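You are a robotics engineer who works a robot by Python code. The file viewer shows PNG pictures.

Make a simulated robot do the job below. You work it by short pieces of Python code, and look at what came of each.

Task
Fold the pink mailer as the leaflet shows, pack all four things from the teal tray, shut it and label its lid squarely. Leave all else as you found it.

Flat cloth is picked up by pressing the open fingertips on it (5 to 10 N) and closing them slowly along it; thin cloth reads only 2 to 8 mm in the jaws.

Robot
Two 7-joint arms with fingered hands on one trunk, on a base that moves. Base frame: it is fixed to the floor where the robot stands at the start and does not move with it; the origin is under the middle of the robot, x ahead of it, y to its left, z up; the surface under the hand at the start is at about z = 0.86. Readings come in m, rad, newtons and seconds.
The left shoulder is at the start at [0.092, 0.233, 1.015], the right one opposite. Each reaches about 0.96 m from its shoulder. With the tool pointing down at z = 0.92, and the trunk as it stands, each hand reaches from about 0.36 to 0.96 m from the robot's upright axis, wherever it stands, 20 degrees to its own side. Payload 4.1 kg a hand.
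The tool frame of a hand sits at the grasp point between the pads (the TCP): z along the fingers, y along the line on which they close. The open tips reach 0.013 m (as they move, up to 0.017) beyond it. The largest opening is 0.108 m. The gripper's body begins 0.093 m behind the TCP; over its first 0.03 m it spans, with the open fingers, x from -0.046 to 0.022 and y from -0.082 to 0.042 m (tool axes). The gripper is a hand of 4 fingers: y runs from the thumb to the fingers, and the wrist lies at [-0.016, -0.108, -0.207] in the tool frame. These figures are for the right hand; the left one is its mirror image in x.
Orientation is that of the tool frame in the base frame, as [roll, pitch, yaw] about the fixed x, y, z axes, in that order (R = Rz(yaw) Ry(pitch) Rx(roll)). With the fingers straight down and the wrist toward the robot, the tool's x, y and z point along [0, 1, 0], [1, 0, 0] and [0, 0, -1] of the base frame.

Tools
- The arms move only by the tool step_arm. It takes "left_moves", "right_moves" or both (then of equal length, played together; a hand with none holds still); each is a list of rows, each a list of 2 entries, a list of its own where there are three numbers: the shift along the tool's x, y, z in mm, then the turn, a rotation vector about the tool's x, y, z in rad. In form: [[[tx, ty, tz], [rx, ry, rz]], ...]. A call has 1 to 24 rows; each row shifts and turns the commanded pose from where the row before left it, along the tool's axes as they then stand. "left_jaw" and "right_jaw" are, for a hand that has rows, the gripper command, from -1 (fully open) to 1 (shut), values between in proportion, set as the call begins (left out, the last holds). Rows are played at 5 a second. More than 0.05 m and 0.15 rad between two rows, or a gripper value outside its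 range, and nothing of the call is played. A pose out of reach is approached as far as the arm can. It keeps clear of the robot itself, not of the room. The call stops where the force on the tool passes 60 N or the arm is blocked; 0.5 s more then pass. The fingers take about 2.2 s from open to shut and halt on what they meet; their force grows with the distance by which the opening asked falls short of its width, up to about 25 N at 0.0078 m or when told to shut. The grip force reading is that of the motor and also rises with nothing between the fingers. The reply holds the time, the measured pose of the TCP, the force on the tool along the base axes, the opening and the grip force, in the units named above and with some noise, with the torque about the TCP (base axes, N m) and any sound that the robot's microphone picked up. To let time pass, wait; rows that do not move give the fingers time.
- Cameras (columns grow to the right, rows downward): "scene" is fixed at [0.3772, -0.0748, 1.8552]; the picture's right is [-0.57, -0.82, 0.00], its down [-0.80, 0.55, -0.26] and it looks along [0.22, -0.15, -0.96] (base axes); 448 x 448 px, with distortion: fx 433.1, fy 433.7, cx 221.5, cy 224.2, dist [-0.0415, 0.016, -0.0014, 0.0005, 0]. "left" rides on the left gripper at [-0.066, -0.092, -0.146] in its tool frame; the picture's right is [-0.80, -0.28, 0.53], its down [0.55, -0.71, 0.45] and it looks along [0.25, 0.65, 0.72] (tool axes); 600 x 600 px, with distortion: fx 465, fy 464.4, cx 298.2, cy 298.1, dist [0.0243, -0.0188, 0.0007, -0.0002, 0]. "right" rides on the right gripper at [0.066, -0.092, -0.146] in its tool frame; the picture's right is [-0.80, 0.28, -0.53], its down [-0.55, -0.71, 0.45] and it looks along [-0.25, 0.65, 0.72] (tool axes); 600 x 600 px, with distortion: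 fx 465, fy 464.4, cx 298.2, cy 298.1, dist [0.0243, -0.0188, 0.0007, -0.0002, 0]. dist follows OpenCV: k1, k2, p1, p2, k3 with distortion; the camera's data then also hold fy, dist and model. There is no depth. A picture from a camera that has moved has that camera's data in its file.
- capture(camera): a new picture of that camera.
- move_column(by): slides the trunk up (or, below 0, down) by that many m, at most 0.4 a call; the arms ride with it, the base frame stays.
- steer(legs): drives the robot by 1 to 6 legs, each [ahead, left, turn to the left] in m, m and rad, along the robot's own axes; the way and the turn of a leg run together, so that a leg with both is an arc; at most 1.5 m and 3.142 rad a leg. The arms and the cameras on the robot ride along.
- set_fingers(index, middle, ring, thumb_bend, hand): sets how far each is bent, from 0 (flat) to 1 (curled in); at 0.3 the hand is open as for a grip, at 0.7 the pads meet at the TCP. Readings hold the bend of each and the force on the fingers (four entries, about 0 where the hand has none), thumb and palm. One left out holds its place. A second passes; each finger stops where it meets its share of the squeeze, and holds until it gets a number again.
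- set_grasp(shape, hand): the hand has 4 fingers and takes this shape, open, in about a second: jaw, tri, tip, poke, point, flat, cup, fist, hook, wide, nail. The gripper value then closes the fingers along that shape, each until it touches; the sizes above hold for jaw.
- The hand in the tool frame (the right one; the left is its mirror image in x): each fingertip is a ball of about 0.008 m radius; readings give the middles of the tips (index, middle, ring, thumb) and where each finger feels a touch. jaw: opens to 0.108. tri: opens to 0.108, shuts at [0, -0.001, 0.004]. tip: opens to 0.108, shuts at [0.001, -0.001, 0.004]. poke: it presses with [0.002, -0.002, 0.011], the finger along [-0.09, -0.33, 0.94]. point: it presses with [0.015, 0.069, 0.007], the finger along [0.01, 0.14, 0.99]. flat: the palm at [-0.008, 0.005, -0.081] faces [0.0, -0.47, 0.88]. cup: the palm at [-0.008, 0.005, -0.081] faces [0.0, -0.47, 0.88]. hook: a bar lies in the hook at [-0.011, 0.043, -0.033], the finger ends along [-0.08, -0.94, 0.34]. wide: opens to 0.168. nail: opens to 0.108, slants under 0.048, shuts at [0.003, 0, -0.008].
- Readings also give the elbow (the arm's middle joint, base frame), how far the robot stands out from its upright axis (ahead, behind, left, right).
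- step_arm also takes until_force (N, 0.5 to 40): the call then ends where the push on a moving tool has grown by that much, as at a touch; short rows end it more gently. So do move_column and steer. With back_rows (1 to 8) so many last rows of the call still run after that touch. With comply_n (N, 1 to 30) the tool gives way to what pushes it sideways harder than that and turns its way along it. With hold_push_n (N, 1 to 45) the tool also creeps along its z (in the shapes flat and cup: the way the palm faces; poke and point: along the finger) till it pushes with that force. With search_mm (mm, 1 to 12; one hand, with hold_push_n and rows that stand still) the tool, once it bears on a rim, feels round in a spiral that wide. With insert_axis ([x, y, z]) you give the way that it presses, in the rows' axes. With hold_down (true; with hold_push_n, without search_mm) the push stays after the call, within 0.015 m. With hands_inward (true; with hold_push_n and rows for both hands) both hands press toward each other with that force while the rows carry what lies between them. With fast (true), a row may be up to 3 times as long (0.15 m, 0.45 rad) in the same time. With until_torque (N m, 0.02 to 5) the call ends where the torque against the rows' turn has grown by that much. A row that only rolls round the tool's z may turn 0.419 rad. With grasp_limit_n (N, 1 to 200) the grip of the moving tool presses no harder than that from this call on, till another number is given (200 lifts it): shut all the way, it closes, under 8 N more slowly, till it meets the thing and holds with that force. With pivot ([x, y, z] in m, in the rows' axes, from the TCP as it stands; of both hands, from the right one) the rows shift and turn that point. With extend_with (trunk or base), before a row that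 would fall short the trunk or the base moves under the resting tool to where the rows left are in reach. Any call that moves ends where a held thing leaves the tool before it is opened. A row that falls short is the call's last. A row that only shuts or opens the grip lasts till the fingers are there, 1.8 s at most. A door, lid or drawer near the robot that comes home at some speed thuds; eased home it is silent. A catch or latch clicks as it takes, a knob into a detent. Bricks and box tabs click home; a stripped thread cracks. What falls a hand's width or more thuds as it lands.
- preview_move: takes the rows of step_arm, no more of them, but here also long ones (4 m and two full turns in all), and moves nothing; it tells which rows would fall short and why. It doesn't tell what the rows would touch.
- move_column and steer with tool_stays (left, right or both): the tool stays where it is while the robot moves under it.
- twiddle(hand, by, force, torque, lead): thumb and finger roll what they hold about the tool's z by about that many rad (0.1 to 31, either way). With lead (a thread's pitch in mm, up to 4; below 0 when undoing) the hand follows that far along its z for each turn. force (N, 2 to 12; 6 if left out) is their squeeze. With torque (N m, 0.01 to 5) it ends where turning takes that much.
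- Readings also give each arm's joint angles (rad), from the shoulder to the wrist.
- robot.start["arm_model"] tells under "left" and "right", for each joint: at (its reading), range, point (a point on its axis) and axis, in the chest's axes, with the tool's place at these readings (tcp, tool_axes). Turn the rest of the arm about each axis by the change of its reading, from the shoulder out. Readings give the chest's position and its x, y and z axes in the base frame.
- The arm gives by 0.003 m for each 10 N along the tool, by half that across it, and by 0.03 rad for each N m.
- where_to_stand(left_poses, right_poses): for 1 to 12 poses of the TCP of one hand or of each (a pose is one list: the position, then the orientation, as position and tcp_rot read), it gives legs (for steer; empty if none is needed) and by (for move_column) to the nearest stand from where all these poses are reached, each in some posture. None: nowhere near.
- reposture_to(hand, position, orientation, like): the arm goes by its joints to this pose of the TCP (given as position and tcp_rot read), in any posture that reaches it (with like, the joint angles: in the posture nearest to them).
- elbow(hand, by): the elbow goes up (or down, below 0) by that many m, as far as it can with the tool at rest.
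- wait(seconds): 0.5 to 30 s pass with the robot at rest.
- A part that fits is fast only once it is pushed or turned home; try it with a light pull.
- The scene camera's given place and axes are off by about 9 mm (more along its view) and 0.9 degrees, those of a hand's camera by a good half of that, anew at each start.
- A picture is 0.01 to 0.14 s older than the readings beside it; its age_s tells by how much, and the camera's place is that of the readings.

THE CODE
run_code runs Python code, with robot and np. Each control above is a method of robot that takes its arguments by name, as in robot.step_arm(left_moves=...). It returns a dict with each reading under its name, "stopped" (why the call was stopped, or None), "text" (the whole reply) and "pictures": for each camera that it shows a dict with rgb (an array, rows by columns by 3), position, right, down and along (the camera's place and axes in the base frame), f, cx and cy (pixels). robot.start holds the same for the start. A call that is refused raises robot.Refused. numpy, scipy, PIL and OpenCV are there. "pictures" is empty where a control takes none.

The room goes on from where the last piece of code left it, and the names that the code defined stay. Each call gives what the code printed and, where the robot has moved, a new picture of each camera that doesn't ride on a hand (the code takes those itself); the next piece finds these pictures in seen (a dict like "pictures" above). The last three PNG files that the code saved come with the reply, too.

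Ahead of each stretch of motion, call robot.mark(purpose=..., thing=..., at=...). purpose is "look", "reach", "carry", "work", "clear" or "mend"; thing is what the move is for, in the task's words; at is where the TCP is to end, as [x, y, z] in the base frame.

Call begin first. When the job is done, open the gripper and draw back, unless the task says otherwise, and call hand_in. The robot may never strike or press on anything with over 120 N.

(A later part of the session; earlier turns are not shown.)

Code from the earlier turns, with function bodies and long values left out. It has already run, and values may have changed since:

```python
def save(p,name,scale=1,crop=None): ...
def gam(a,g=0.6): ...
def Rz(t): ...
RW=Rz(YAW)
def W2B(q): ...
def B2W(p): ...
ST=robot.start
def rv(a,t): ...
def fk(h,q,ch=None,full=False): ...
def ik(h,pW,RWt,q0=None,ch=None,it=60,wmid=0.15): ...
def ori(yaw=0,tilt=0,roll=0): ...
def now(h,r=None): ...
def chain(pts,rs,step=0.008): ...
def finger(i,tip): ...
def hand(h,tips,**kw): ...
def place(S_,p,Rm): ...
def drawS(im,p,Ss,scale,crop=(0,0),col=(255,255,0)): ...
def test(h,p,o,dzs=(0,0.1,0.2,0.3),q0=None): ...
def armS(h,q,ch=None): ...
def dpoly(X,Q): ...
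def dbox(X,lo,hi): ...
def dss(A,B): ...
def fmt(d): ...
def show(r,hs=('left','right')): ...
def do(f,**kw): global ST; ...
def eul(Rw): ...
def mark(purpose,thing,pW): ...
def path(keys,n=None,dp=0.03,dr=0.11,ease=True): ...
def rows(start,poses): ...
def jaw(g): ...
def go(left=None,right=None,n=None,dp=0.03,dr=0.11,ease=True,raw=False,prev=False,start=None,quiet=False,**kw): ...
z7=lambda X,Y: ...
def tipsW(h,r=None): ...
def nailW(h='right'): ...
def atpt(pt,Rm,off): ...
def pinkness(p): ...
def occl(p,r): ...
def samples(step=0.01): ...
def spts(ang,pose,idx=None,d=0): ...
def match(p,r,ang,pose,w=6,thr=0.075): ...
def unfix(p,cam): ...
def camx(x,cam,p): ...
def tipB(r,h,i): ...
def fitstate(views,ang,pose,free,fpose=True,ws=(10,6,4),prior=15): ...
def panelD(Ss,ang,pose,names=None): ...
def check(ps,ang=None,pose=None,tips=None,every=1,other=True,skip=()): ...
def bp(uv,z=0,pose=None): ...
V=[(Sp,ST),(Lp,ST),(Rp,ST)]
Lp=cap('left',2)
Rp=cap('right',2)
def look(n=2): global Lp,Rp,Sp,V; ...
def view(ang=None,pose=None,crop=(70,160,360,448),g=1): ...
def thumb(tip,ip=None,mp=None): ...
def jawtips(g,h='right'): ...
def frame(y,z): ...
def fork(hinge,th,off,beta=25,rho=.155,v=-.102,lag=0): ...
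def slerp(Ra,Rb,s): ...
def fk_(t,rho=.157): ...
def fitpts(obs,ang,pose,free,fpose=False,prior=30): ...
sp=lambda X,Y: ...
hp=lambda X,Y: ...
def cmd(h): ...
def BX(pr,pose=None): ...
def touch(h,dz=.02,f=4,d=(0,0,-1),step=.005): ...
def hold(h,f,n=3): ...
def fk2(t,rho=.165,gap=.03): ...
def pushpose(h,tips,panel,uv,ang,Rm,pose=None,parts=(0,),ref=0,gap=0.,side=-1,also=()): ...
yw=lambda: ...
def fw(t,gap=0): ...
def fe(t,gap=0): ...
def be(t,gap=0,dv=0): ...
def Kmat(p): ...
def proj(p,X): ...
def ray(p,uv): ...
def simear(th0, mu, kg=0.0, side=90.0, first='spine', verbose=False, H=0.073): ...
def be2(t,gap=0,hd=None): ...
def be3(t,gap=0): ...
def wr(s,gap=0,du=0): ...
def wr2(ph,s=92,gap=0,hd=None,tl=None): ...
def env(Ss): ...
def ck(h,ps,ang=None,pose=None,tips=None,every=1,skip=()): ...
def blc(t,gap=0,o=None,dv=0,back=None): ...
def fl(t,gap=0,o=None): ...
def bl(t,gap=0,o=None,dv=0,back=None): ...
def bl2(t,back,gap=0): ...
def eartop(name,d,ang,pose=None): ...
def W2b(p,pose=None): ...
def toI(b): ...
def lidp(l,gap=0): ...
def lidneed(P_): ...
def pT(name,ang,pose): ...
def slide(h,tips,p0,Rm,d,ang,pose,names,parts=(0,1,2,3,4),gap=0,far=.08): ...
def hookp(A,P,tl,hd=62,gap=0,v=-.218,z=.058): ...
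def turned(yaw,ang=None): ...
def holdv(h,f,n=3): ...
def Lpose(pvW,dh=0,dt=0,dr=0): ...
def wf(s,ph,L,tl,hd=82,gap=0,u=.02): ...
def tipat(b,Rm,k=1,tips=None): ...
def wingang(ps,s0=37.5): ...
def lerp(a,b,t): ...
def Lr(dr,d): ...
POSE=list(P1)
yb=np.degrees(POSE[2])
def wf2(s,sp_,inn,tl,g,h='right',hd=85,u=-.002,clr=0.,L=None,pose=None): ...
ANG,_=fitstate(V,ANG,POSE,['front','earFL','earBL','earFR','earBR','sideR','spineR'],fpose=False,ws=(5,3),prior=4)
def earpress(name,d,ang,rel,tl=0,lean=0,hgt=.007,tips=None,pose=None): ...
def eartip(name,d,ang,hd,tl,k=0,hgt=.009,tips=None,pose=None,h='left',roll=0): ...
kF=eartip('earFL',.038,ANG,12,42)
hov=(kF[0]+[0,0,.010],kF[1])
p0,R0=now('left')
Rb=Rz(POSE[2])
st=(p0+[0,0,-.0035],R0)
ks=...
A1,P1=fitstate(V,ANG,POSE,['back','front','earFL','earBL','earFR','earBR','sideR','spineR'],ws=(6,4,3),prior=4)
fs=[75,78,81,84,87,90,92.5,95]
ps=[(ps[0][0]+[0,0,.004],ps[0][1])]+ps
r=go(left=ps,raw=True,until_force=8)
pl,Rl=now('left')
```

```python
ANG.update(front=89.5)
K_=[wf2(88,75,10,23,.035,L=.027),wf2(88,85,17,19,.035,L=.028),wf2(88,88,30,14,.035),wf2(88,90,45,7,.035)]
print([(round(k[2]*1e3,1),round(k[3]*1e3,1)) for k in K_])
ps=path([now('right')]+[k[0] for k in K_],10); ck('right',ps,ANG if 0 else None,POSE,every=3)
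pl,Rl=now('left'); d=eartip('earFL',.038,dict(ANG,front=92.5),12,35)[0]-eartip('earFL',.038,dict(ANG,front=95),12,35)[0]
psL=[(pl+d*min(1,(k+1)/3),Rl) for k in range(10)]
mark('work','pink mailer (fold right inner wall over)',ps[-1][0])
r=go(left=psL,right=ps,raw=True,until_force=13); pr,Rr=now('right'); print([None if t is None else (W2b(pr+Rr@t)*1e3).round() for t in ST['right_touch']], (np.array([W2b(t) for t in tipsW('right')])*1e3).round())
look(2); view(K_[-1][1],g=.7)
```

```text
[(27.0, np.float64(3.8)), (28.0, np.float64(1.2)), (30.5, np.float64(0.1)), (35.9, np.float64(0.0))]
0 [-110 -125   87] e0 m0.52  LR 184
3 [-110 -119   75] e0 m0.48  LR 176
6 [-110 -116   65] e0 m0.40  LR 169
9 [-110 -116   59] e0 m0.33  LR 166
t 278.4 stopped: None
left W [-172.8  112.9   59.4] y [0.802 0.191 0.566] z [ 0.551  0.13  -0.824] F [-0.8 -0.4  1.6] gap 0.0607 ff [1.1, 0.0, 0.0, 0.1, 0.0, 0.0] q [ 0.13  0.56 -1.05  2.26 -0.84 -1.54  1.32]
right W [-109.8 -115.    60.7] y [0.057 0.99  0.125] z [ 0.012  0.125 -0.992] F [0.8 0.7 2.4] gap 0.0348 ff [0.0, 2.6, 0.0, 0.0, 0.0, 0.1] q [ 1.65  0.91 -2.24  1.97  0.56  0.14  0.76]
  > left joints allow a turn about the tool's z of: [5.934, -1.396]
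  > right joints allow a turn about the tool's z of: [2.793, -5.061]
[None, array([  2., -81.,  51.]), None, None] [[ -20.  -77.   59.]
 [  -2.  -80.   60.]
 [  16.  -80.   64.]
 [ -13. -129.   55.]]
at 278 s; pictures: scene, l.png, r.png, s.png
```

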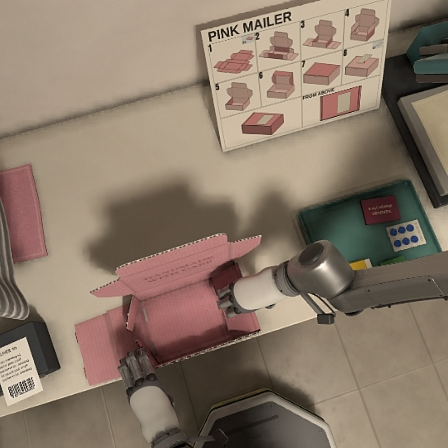

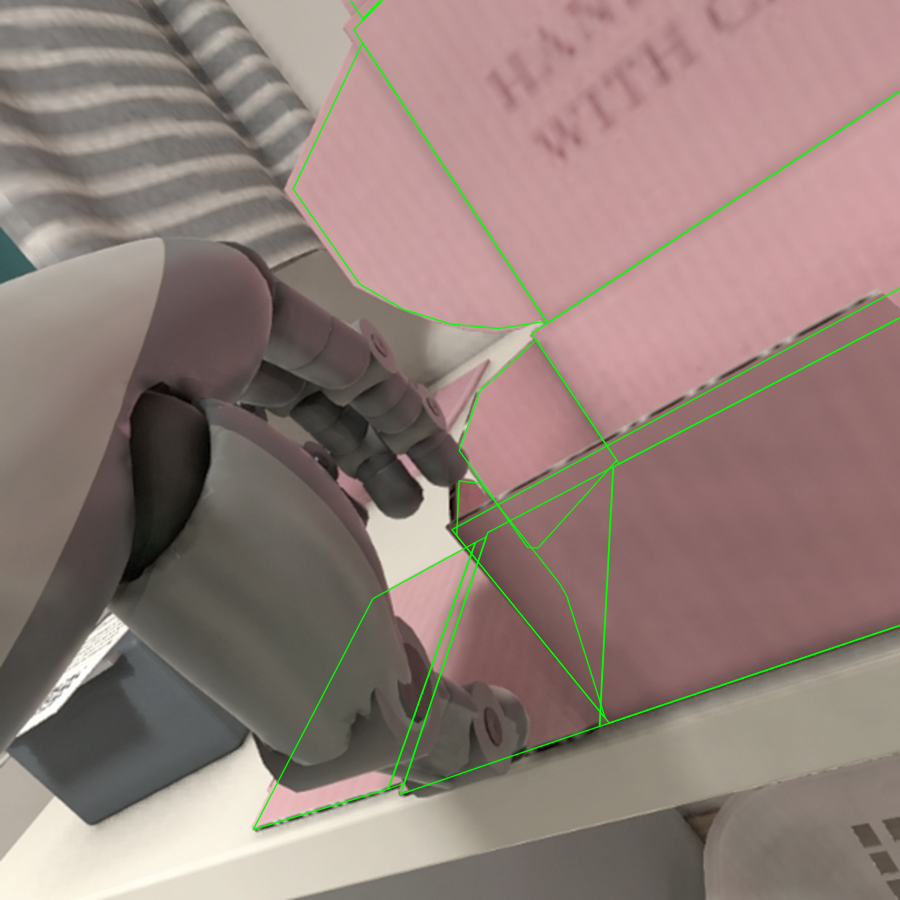

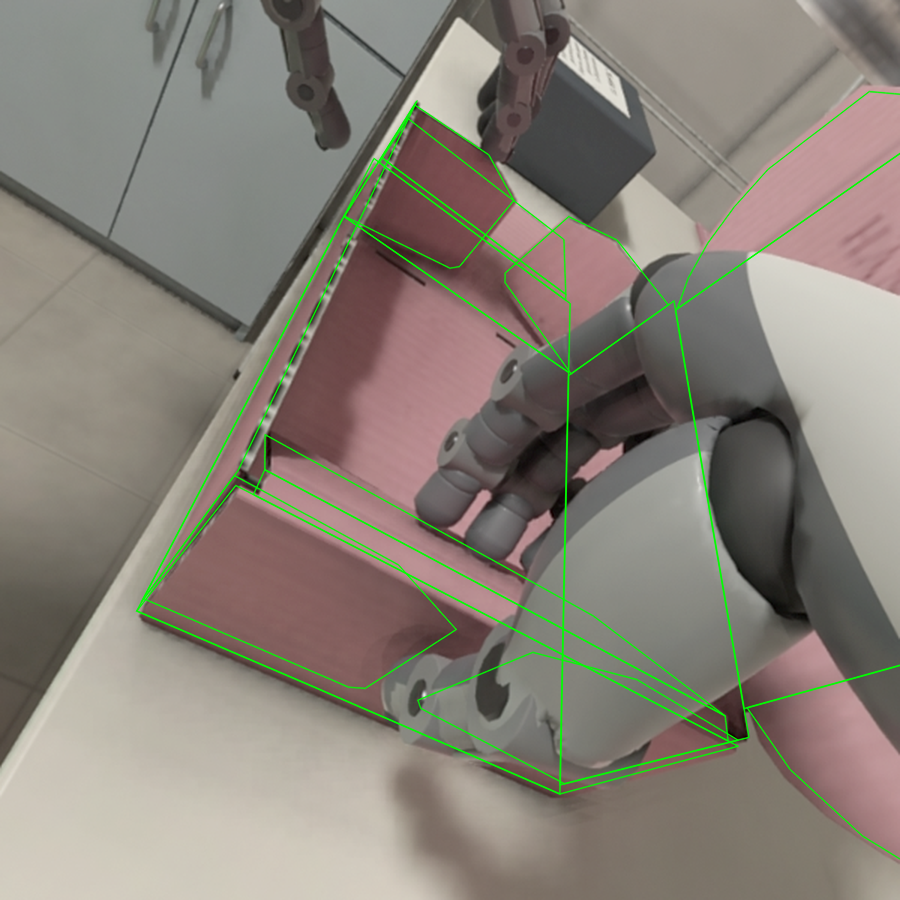

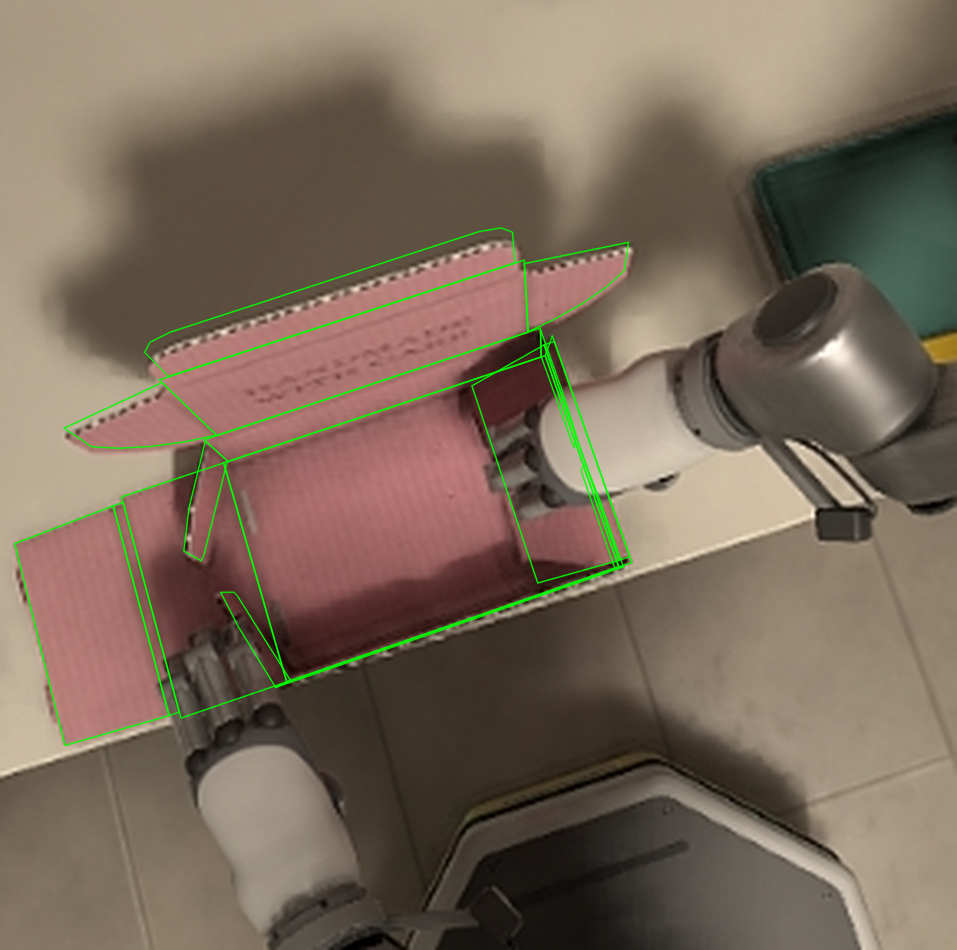

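```python
k,A,L,c=wf2(88.5,90,60,1,.035,hd=88); print(W2b(k[0])*1e3,L)
ps=path([now('right'),k],4,ease=False)
r=go(right=ps,raw=True,until_force=10); print(r['right_touch'])
Rm=ori(yb+90,0,0); e=(bp((-.010,-.1135),.040),Rm)
if r['stopped'] is None:
    ps=path([now('right'),e],3,ease=False)+[e]*3
    r=go(right=ps,raw=True,right_jaw=1,grasp_limit_n=15); show(r,('left',))
pr,Rr=now('right'); print([None if t is None else (W2b(pr+Rr@t)*1e3).round() for t in ST['right_touch']], (np.array([W2b(t) for t in tipsW('right')])*1e3).round())
look(2); view(dict(A,sideR=90,spineR=90,innerR=90,back=86),g=.7)
```

```text
[ -12.8861 -103.0236   42.2198] 0.048927734375000004
t 279.7 stopped: None
right W [-107.3 -114.3   41.2] y [0.014 1.    0.011] z [-0.001  0.011 -1.   ] F [-0.1  0.5  2.8] gap 0.0349 ff [0.1, 2.1, 0.0, 0.0, 0.0, 0.0] q [ 1.73  0.8  -2.36  1.92  0.57  0.15  0.79]
  > right joints allow a turn about the tool's z of: [2.793, -4.189]
[None, [-0.0101, 0.0203, 0.0088], None, None]
t 282.2 stopped: None
right W [-108.1 -126.3   39.8] y [-0.028  1.     0.004] z [-0.003  0.004 -1.   ] F [-0.5  1.  -0.2] gap 0.016 ff [5.6, 1.7, 0.6, 0.0, 7.2, 0.0] q [ 1.75  0.78 -2.41  1.9   0.56  0.21  0.78]
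  > right joints allow a turn about the tool's z of: [2.793, -6.283]
t 282.2 stopped: None
left W [-172.6  113.2   59.2] y [0.803 0.19  0.565] z [ 0.55   0.128 -0.825] F [0. 0. 1.] gap 0.06 ff [0.9, 0.1, 0.1, 0.1, 0.1, 0.0] q [ 0.13  0.56 -1.05  2.26 -0.84 -1.54  1.32]
  > right joints allow a turn about the tool's z of: [2.793, -6.283]
[array([ -20., -107.,   37.]), array([  -3., -109.,   38.]), array([  15., -108.,   40.]), array([ -13., -117.,   38.])] [[ -20. -102.   37.]
 [  -2. -101.   38.]
 [  16. -100.   41.]
 [ -12. -123.   38.]]
at 282 s; pictures: scene, l.png, r.png, s.png
```

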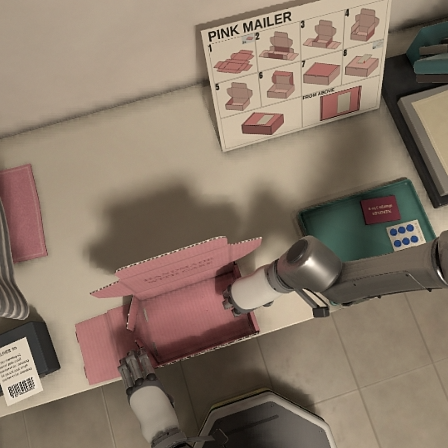

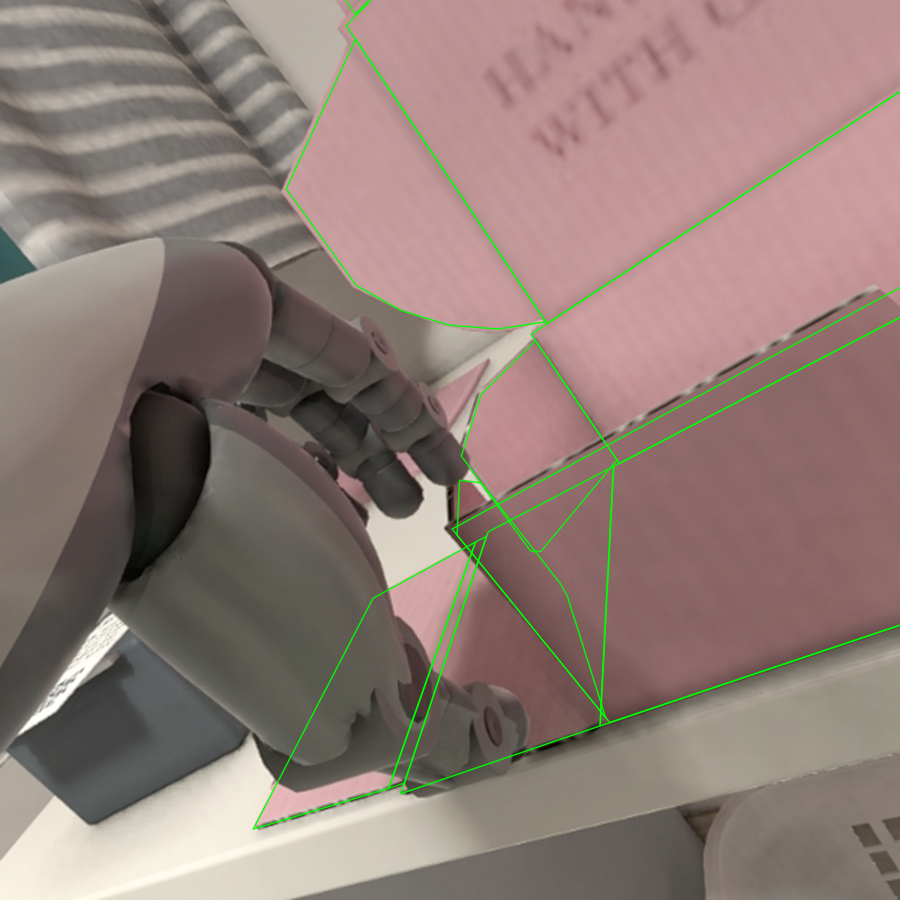

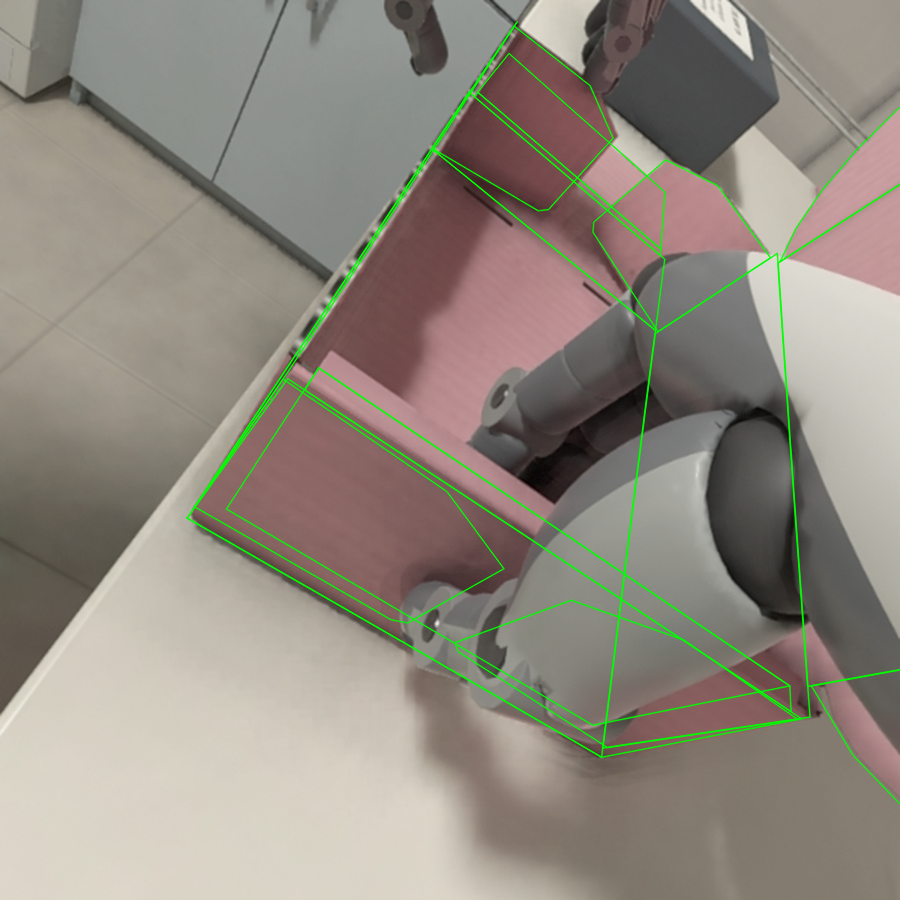

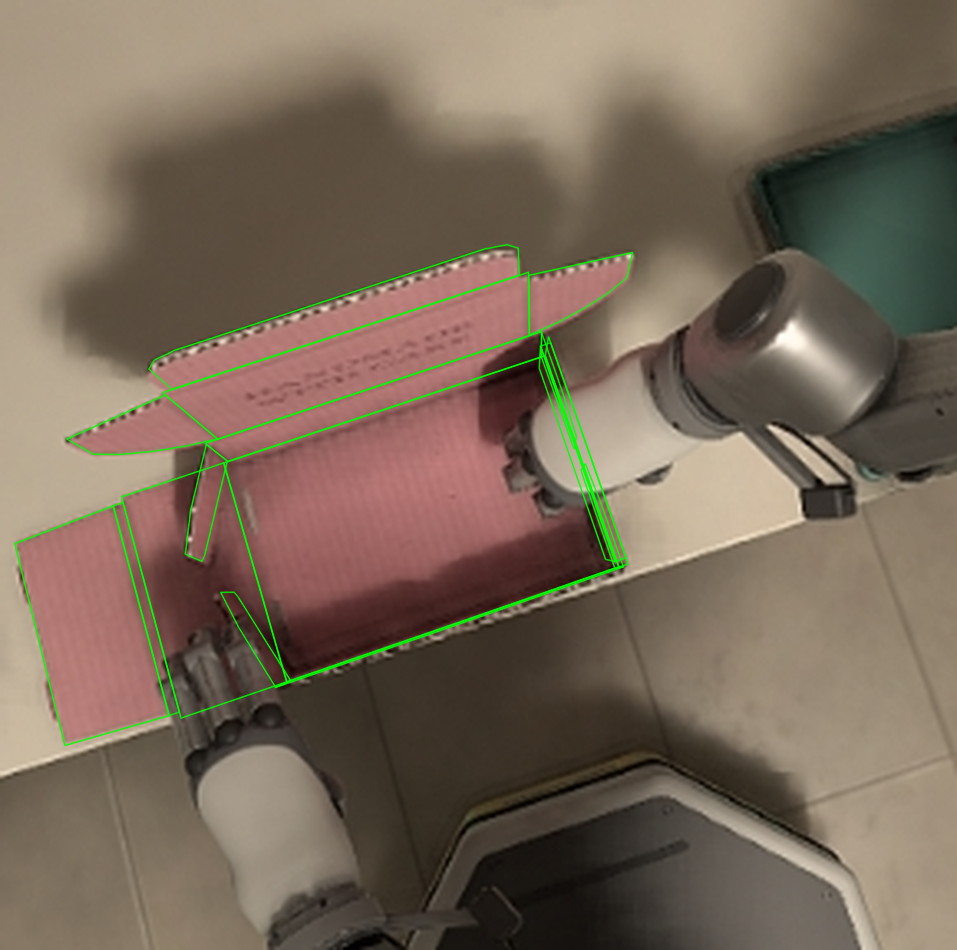

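```python
mark('work','pink mailer (press right tabs into slots)',now('right')[0]+[0,0,-.006])
r=touch('right',dz=.008,f=14,step=.002); show(r,('right',))
pr,Rr=now('right'); print([None if t is None else (W2b(pr+Rr@t)*1e3).round() for t in ST['right_touch']])
look(2); view(dict(A,sideR=90,spineR=90,innerR=90,back=86),g=.7); save(gam(Rp['rgb'],.7),'s.png',5,(150,190,330,370))
```

```text
t 283.5 stopped: None
right W [-107.1 -124.8   35.3] y [-0.029  1.     0.008] z [-0.002  0.008 -1.   ] F [-1.3 -0.7  8.9] gap 0.0135 ff [6.4, 2.5, 1.2, 0.0, 11.0, 0.0] q [ 1.74  0.78 -2.4   1.89  0.56  0.21  0.78]
  > right joints allow a turn about the tool's z of: [2.793, -6.283]
[array([ -20., -106.,   32.]), array([  -1., -108.,   33.]), array([  16., -107.,   36.]), array([ -13., -117.,   34.])]
at 283 s; pictures: scene, l.png, r.png, s.png
```

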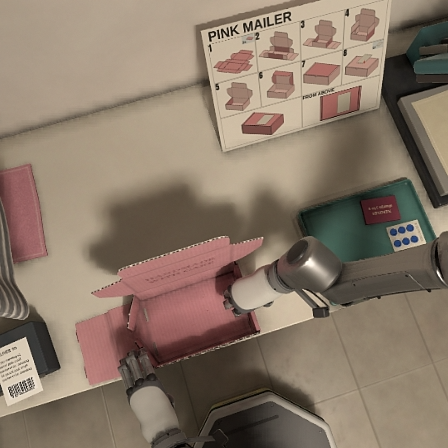

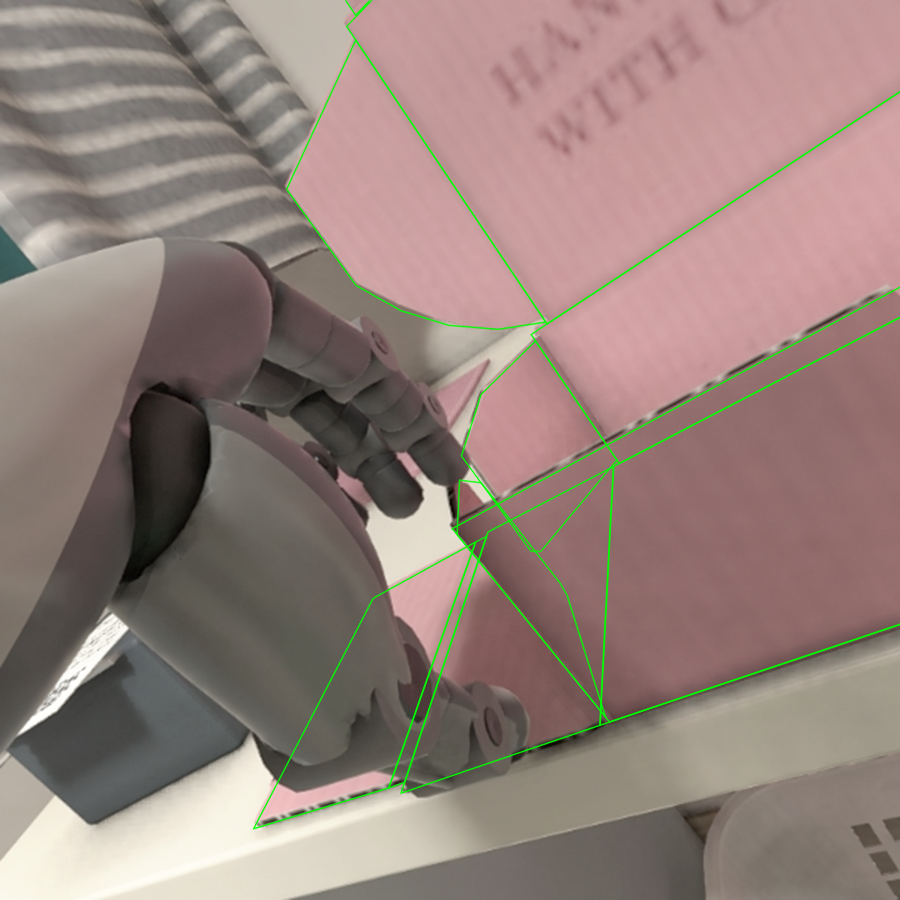

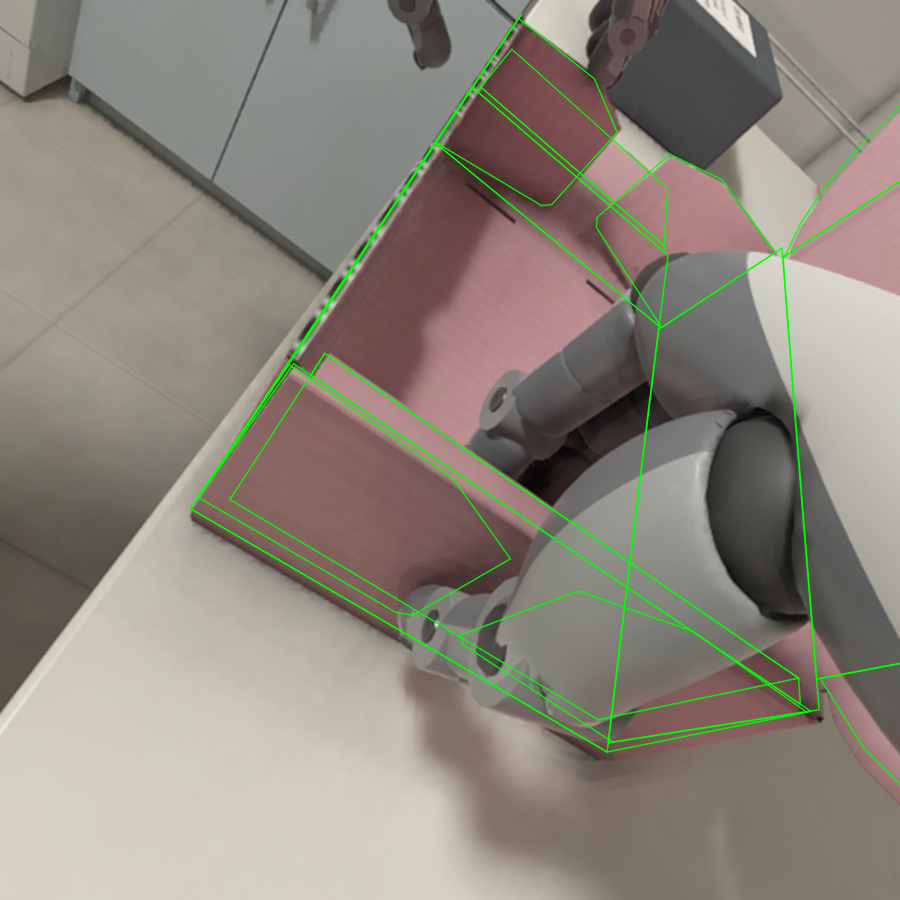

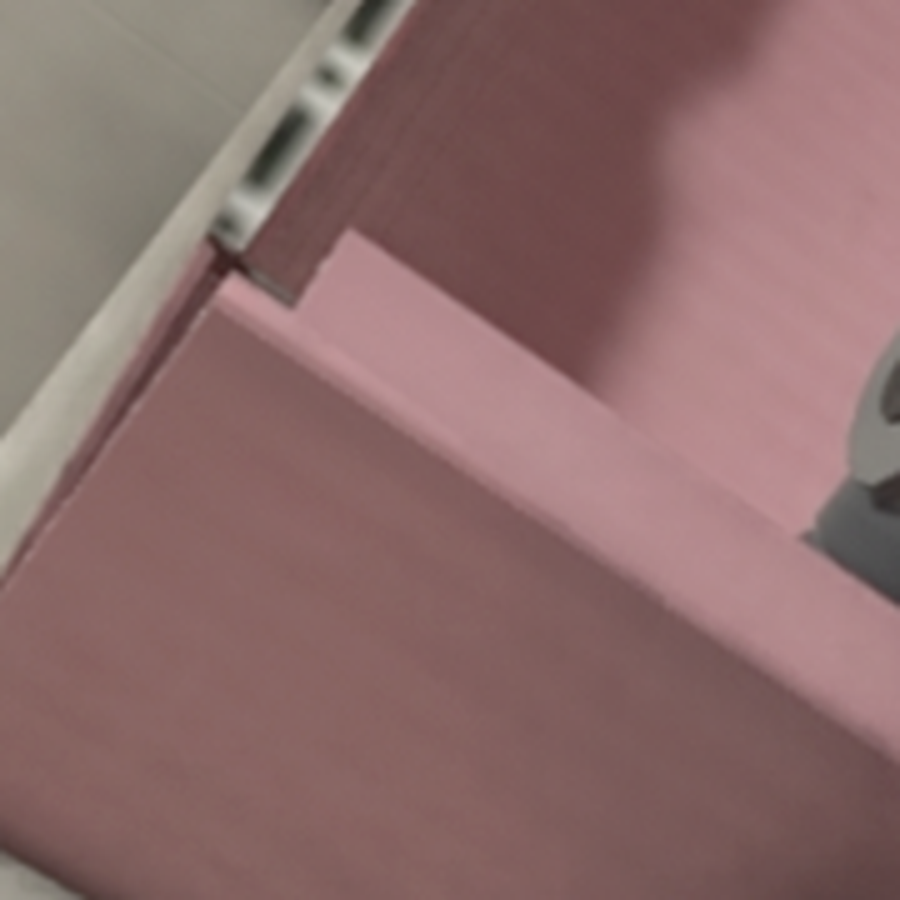

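```python
r=do(robot.step_arm,right_moves=[[[0,0,0],[0,0,0]]]*4,right_jaw=1,grasp_limit_n=200); show(r,('right',)); print(r['right_grasp_force'],r['right_fingertips'],r['right_touch'])
print(r['text'][-600:])
```

```text
t 284.8 stopped: None
right W [-106.8 -124.8   35.3] y [-0.029  1.     0.008] z [-0.002  0.008 -1.   ] F [0.3 0.4 9.3] gap 0.0117 ff [12.1, 4.6, 2.1, 0.1, 18.9, 0.2] q [ 1.74  0.78 -2.4   1.89  0.56  0.21  0.78]
  > right joints allow a turn about the tool's z of: [2.793, -6.283]
24.9 [[0.0097, 0.0108, 0.004], [-0.0102, 0.0121, 0.0012], [-0.027, 0.0124, -0.0006], [0.0007, -0.0077, 0.0009]] [[0.0103, 0.005, 0.0041], [-0.0101, 0.0057, 0.0022], [-0.0269, 0.0063, -0.0018], [0.0015, -0.003, 0.001]]
24, -0.0006], [0.0007, -0.0077, 0.0009]]
right_touch: [[0.0103, 0.005, 0.0041], [-0.0101, 0.0057, 0.0022], [-0.0269, 0.0063, -0.0018], [0.0015, -0.003, 0.001]]
right_joint angles: [1.74, 0.784, -2.402, 1.892, 0.557, 0.211, 0.777]
right_elbow: [0.2317, -0.4232, 1.3614]
right joints allow a turn about the tool's z of: [2.793, -6.283]
trunk travel left (down, up): [-0.764, 0.176]
robot x, y, heading: [-0.0845, 0.0609, -0.291]
stands out: [0.614, 0.289, 0.496, 0.45]
chest position: [-0.0789, 0.0586, 1.2572]
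chest axes: [[0.9577, -0.2877, -0.0025], [0.2877, 0.9577, -0.0001], [0.0024, -0.0006, 1.0]]
at 285 s; pictures: scene
```

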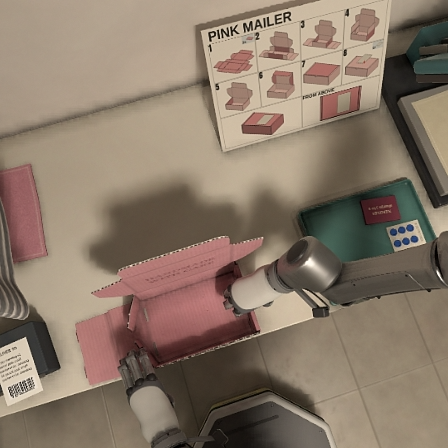

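```python
print([k for k in ST if not k.startswith(('left','right'))])
r=touch('right',dz=.010,f=16,step=.002); show(r,('right',)); print(r['right_fingertips'],r['right_touch'])
look(2); view(dict(A,sideR=90,spineR=90,innerR=90,back=86),g=.7); save(gam(Rp['rgb'],.7),'s.png',5,(150,190,330,370))
```

```text
['stopped', 'text', 'time', 'trunk travel left (down, up)', 'robot x, y, heading', 'stands out', 'chest position', 'chest axes', 'pictures']
t 286.4 stopped: stopped in row 5 (right hand): the force on the tool changed by as much as was asked; the commanded pose now lies on the row's line, as far along as the tool got
right W [-106.7 -126.9   35.2] y [-0.031  1.     0.006] z [-0.003  0.005 -1.   ] F [ 0.8 -1.1  4.4] gap 0.012 ff [11.6, 5.3, 3.0, 0.0, 20.1, 0.1] q [ 1.74  0.78 -2.4   1.89  0.56  0.22  0.78]
  > right joints allow a turn about the tool's z of: [2.793, -6.283]
  > stopped in row 5 (right hand): the force on the tool changed by as much as was asked; the commanded pose now lies on the row's line, as far along as the tool got
[[0.0069, 0.0119, 0.0031], [-0.009, 0.0116, 0.0023], [-0.0267, 0.0124, 0.0002], [0.0007, -0.0077, 0.0009]] [[0.0071, 0.0066, 0.0035], [-0.0093, 0.0075, 0.0022], [-0.0263, 0.0068, -0.0004], [0.001, -0.0024, 0.0009]]
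at 286 s; pictures: scene, l.png, r.png, s.png
```

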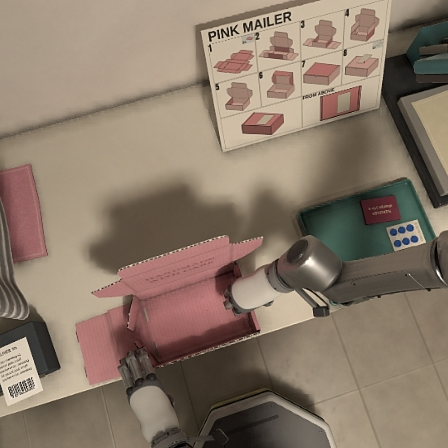

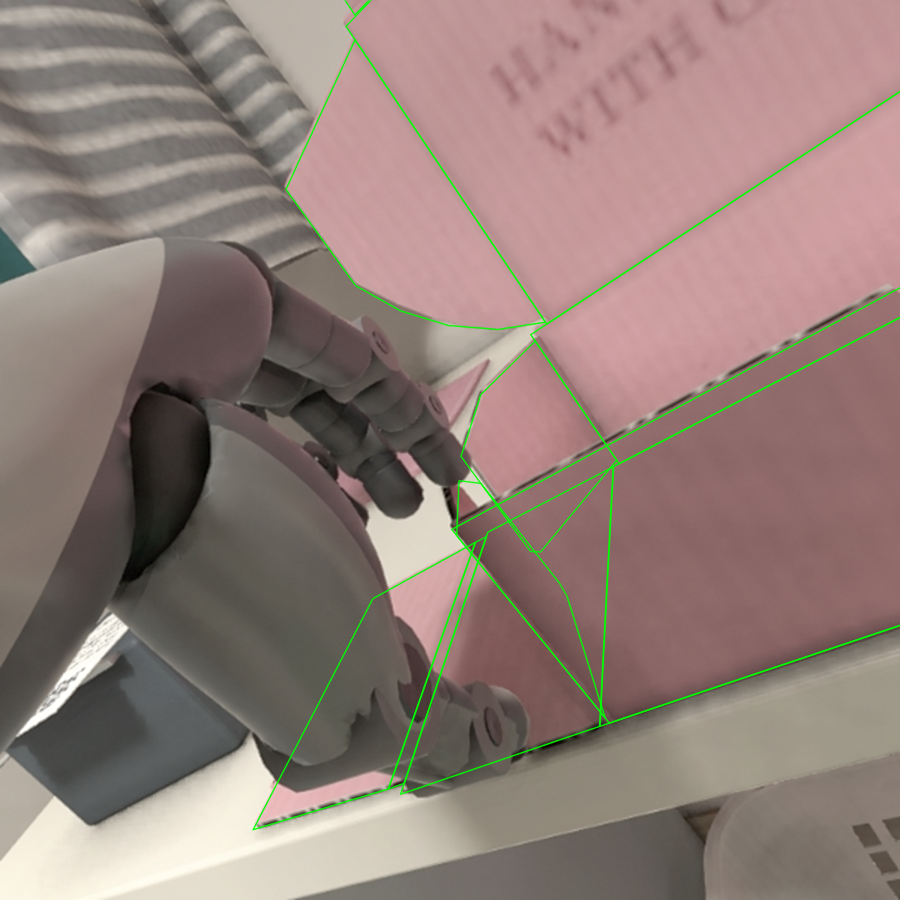

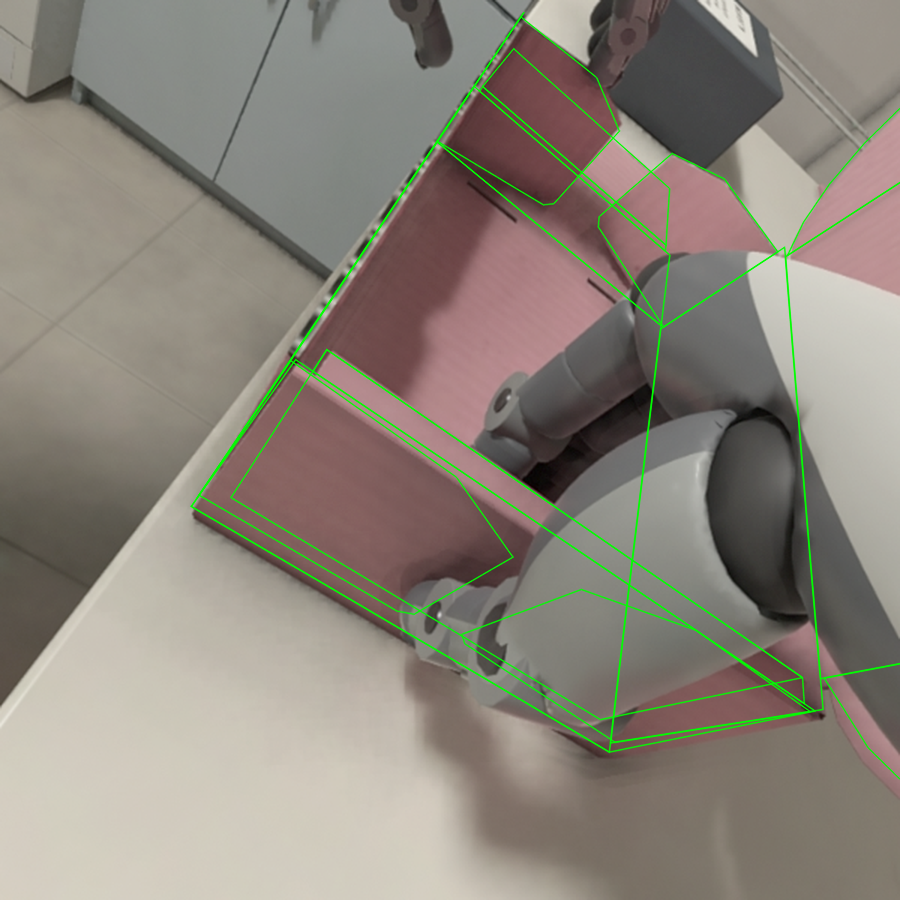

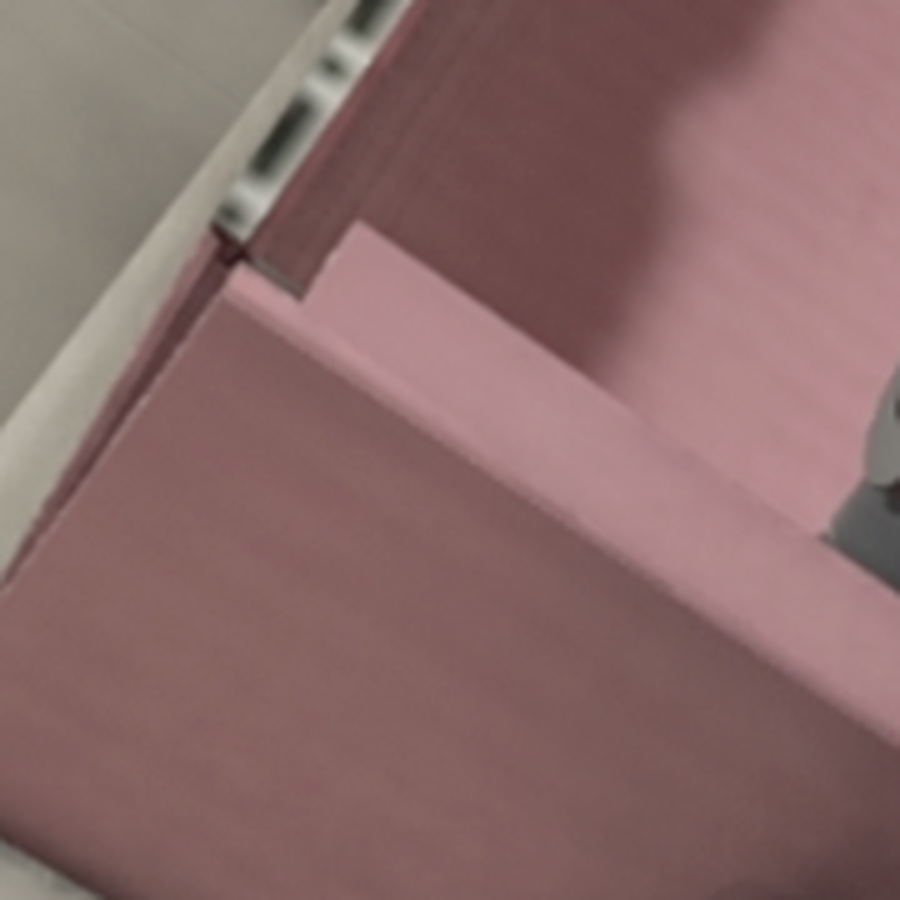

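```python
ANG.update(sideR=90,spineR=90,innerR=90,earFR=90,earBR=90,back=86,front=86)
p0,R0=now('left'); Rb=Rz(POSE[2]); tg_=(bp((-.018,.135),.105),ori(yb-50,20,0))
ps=path([(p0,R0),(p0+Rb@[-.006,0,.012],R0),(p0+Rb@[.004,.008,.045],lerp((p0,R0),tg_,.3)[1]),tg_],12); ck('left',ps,ANG,POSE)
def campose(h,p,Rm):
    c=dict(Lp if h=='left' else Rp); pp,RR=now(h); Pb,Qb=W2B(pp),RW@RR; Pn,Qn=W2B(p),RW@Rm; D=Qn@Qb.T
    c['position']=Pn+D@(c['position']-Pb)
    for k in('right','down','along'): c[k]=D@c[k]
    return c
c=campose('left',*tg_); print(proj(c,W2B([bp((u,-.11),.002) for u in(-.07,-.04,.04,.07)]))*1.5, W2b(B2W(c['position']))*1e3)
```

```text
0 [-179  113   73] e0 m0.22  [idx:earFL 11] LR 183
1 [-177  114   85] e0 m0.17  LR 183
2 [-175  117   96] e0 m0.11  LR 184
3 [-170  121  104] e0 m0.06  LR 183
4 [-166  122  104] e0 m0.04  LR 179
5 [-160  122  105] e0 m0.04  LR 176
6 [-153  123  105] e0 m0.05  LR 172
7 [-146  123  105] e0 m0.08  LR 168
8 [-139  123  105] e0 m0.11  LR 165
9 [-131  123  105] e0 m0.15  LR 163
10 [-125  123  105] e0 m0.18  LR 161
11 [-120  124  105] e0 m0.21  LR 159
[[911.447  253.8372]
 [838.5926 272.5025]
 [684.7316 312.024 ]
 [638.5164 323.9003]] [-157.3294  201.429   211.4188]
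at 286 s; pictures: none, as the robot has not moved
```

```python
show(ST)
p0,R0=now('left'); Rb=Rz(POSE[2]); tg_=(bp((-.012,.135),.105),ori(yb-56,24,0))
ps=path([(p0,R0),(p0+Rb@[-.004,0,.012],R0),(p0+Rb@[.018,.008,.045],lerp((p0,R0),tg_,.2)[1]),tg_],13); ck('left',ps,ANG,POSE)
c=campose('left',*tg_); print(proj(c,W2B([bp((u,-.11),.002) for u in(-.07,-.04,.04,.07)]))*1.5, W2b(B2W(c['position']))*1e3)
cp=W2b(B2W(c['position']))
for u in (-.05,-.03): 
    t=(-.078-cp[0])/(u-cp[0]); print('sight height at front wall',cp[2]+(.002-cp[2])*t)
```

```text
t 286.4 stopped: stopped in row 5 (right hand): the force on the tool changed by as much as was asked; the commanded pose now lies on the row's line, as far along as the tool got
left W [-172.6  113.    59.3] y [0.803 0.19  0.565] z [ 0.55   0.128 -0.825] F [-0.1  0.4  1. ] gap 0.0597 ff [0.6, 0.0, 0.0, 0.1, 0.0, 0.1] q [ 0.13  0.56 -1.05  2.26 -0.84 -1.54  1.32]
right W [-106.7 -126.9   35.2] y [-0.031  1.     0.006] z [-0.003  0.005 -1.   ] F [ 0.8 -1.1  4.4] gap 0.012 ff [11.6, 5.3, 3.0, 0.0, 20.1, 0.1] q [ 1.74  0.78 -2.4   1.89  0.56  0.22  0.78]
  > right joints allow a turn about the tool's z of: [2.793, -6.283]
  > stopped in row 5 (right hand): the force on the tool changed by as much as was asked; the commanded pose now lies on the row's line, as far along as the tool got
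0 [-176  113   74] e0 m0.22  [idx:earFL 12] LR 182
1 [-171  116   89] e0 m0.17  LR 183
2 [-160  120  101] e0 m0.12  LR 184
3 [-152  122  104] e0 m0.10  LR 182
4 [-145  122  105] e0 m0.09  LR 178
5 [-138  123  105] e0 m0.10  LR 174
6 [-131  123  105] e0 m0.12  LR 171
7 [-126  123  105] e0 m0.15  LR 168
8 [-121  123  105] e0 m0.18  LR 165
9 [-118  124  105] e0 m0.22  LR 163
10 [-115  124  105] e0 m0.25  LR 161
11 [-114  124  105] e0 m0.27  LR 160
12 [-114  124  105] e0 m0.29  LR 159
[[881.369  284.2734]
 [813.7157 305.9147]
 [668.0678 352.5471]
 [623.5256 366.8138]] [-147.5822  221.4996  201.3625]
sight height at front wall 0.059204589155855775
sight height at front wall 0.08338476401184809
at 286 s; pictures: none, as the robot has not moved
```

```python
tg_=(bp((-.002,.135),.105),ori(yb-56,17,0))
ps=path([(p0,R0),(p0+Rb@[-.004,0,.012],R0),(p0+Rb@[.022,.008,.043],lerp((p0,R0),tg_,.15)[1]),tg_],13); ck('left',ps[-3:],ANG,POSE)
mark('reach','pink mailer (back left ear; sees the right tabs on the way)',tg_[0])
r=go(left=ps,raw=True); show(r,('right',))
look(4); view(ANG,POSE,g=.7); save(gam(Lp['rgb'],.55),'r.png',4.5,(380,90,600,290))
```

```text
0 [-105  124  105] e0 m0.24  LR 160
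1 [-104  124  105] e0 m0.26  LR 159
2 [-104  124  105] e0 m0.27  LR 158
t 290.3 stopped: None
left W [-102.9  123.   105.2] y [ 0.553 -0.78   0.294] z [ 0.174 -0.238 -0.956] F [0.6 0.5 0.3] gap 0.0602 ff [0.1, 0.1, 0.0, 0.1, 0.0, 0.0] q [ 0.81  1.31 -1.27  2.25  0.66 -0.36  0.6 ]
  > left joints allow a turn about the tool's z of: [0.175, -1.745]
t 290.3 stopped: None
right W [-108.3 -126.7   36.3] y [-0.03   1.     0.006] z [-0.003  0.006 -1.   ] F [-0.1 -2.2  6.6] gap 0.0112 ff [11.7, 6.0, 2.2, 0.0, 21.9, 0.0] q [ 1.72  0.78 -2.39  1.89  0.55  0.2   0.77]
  > left joints allow a turn about the tool's z of: [0.175, -1.745]
at 290 s; pictures: scene, l.png, s.png, r.png
```

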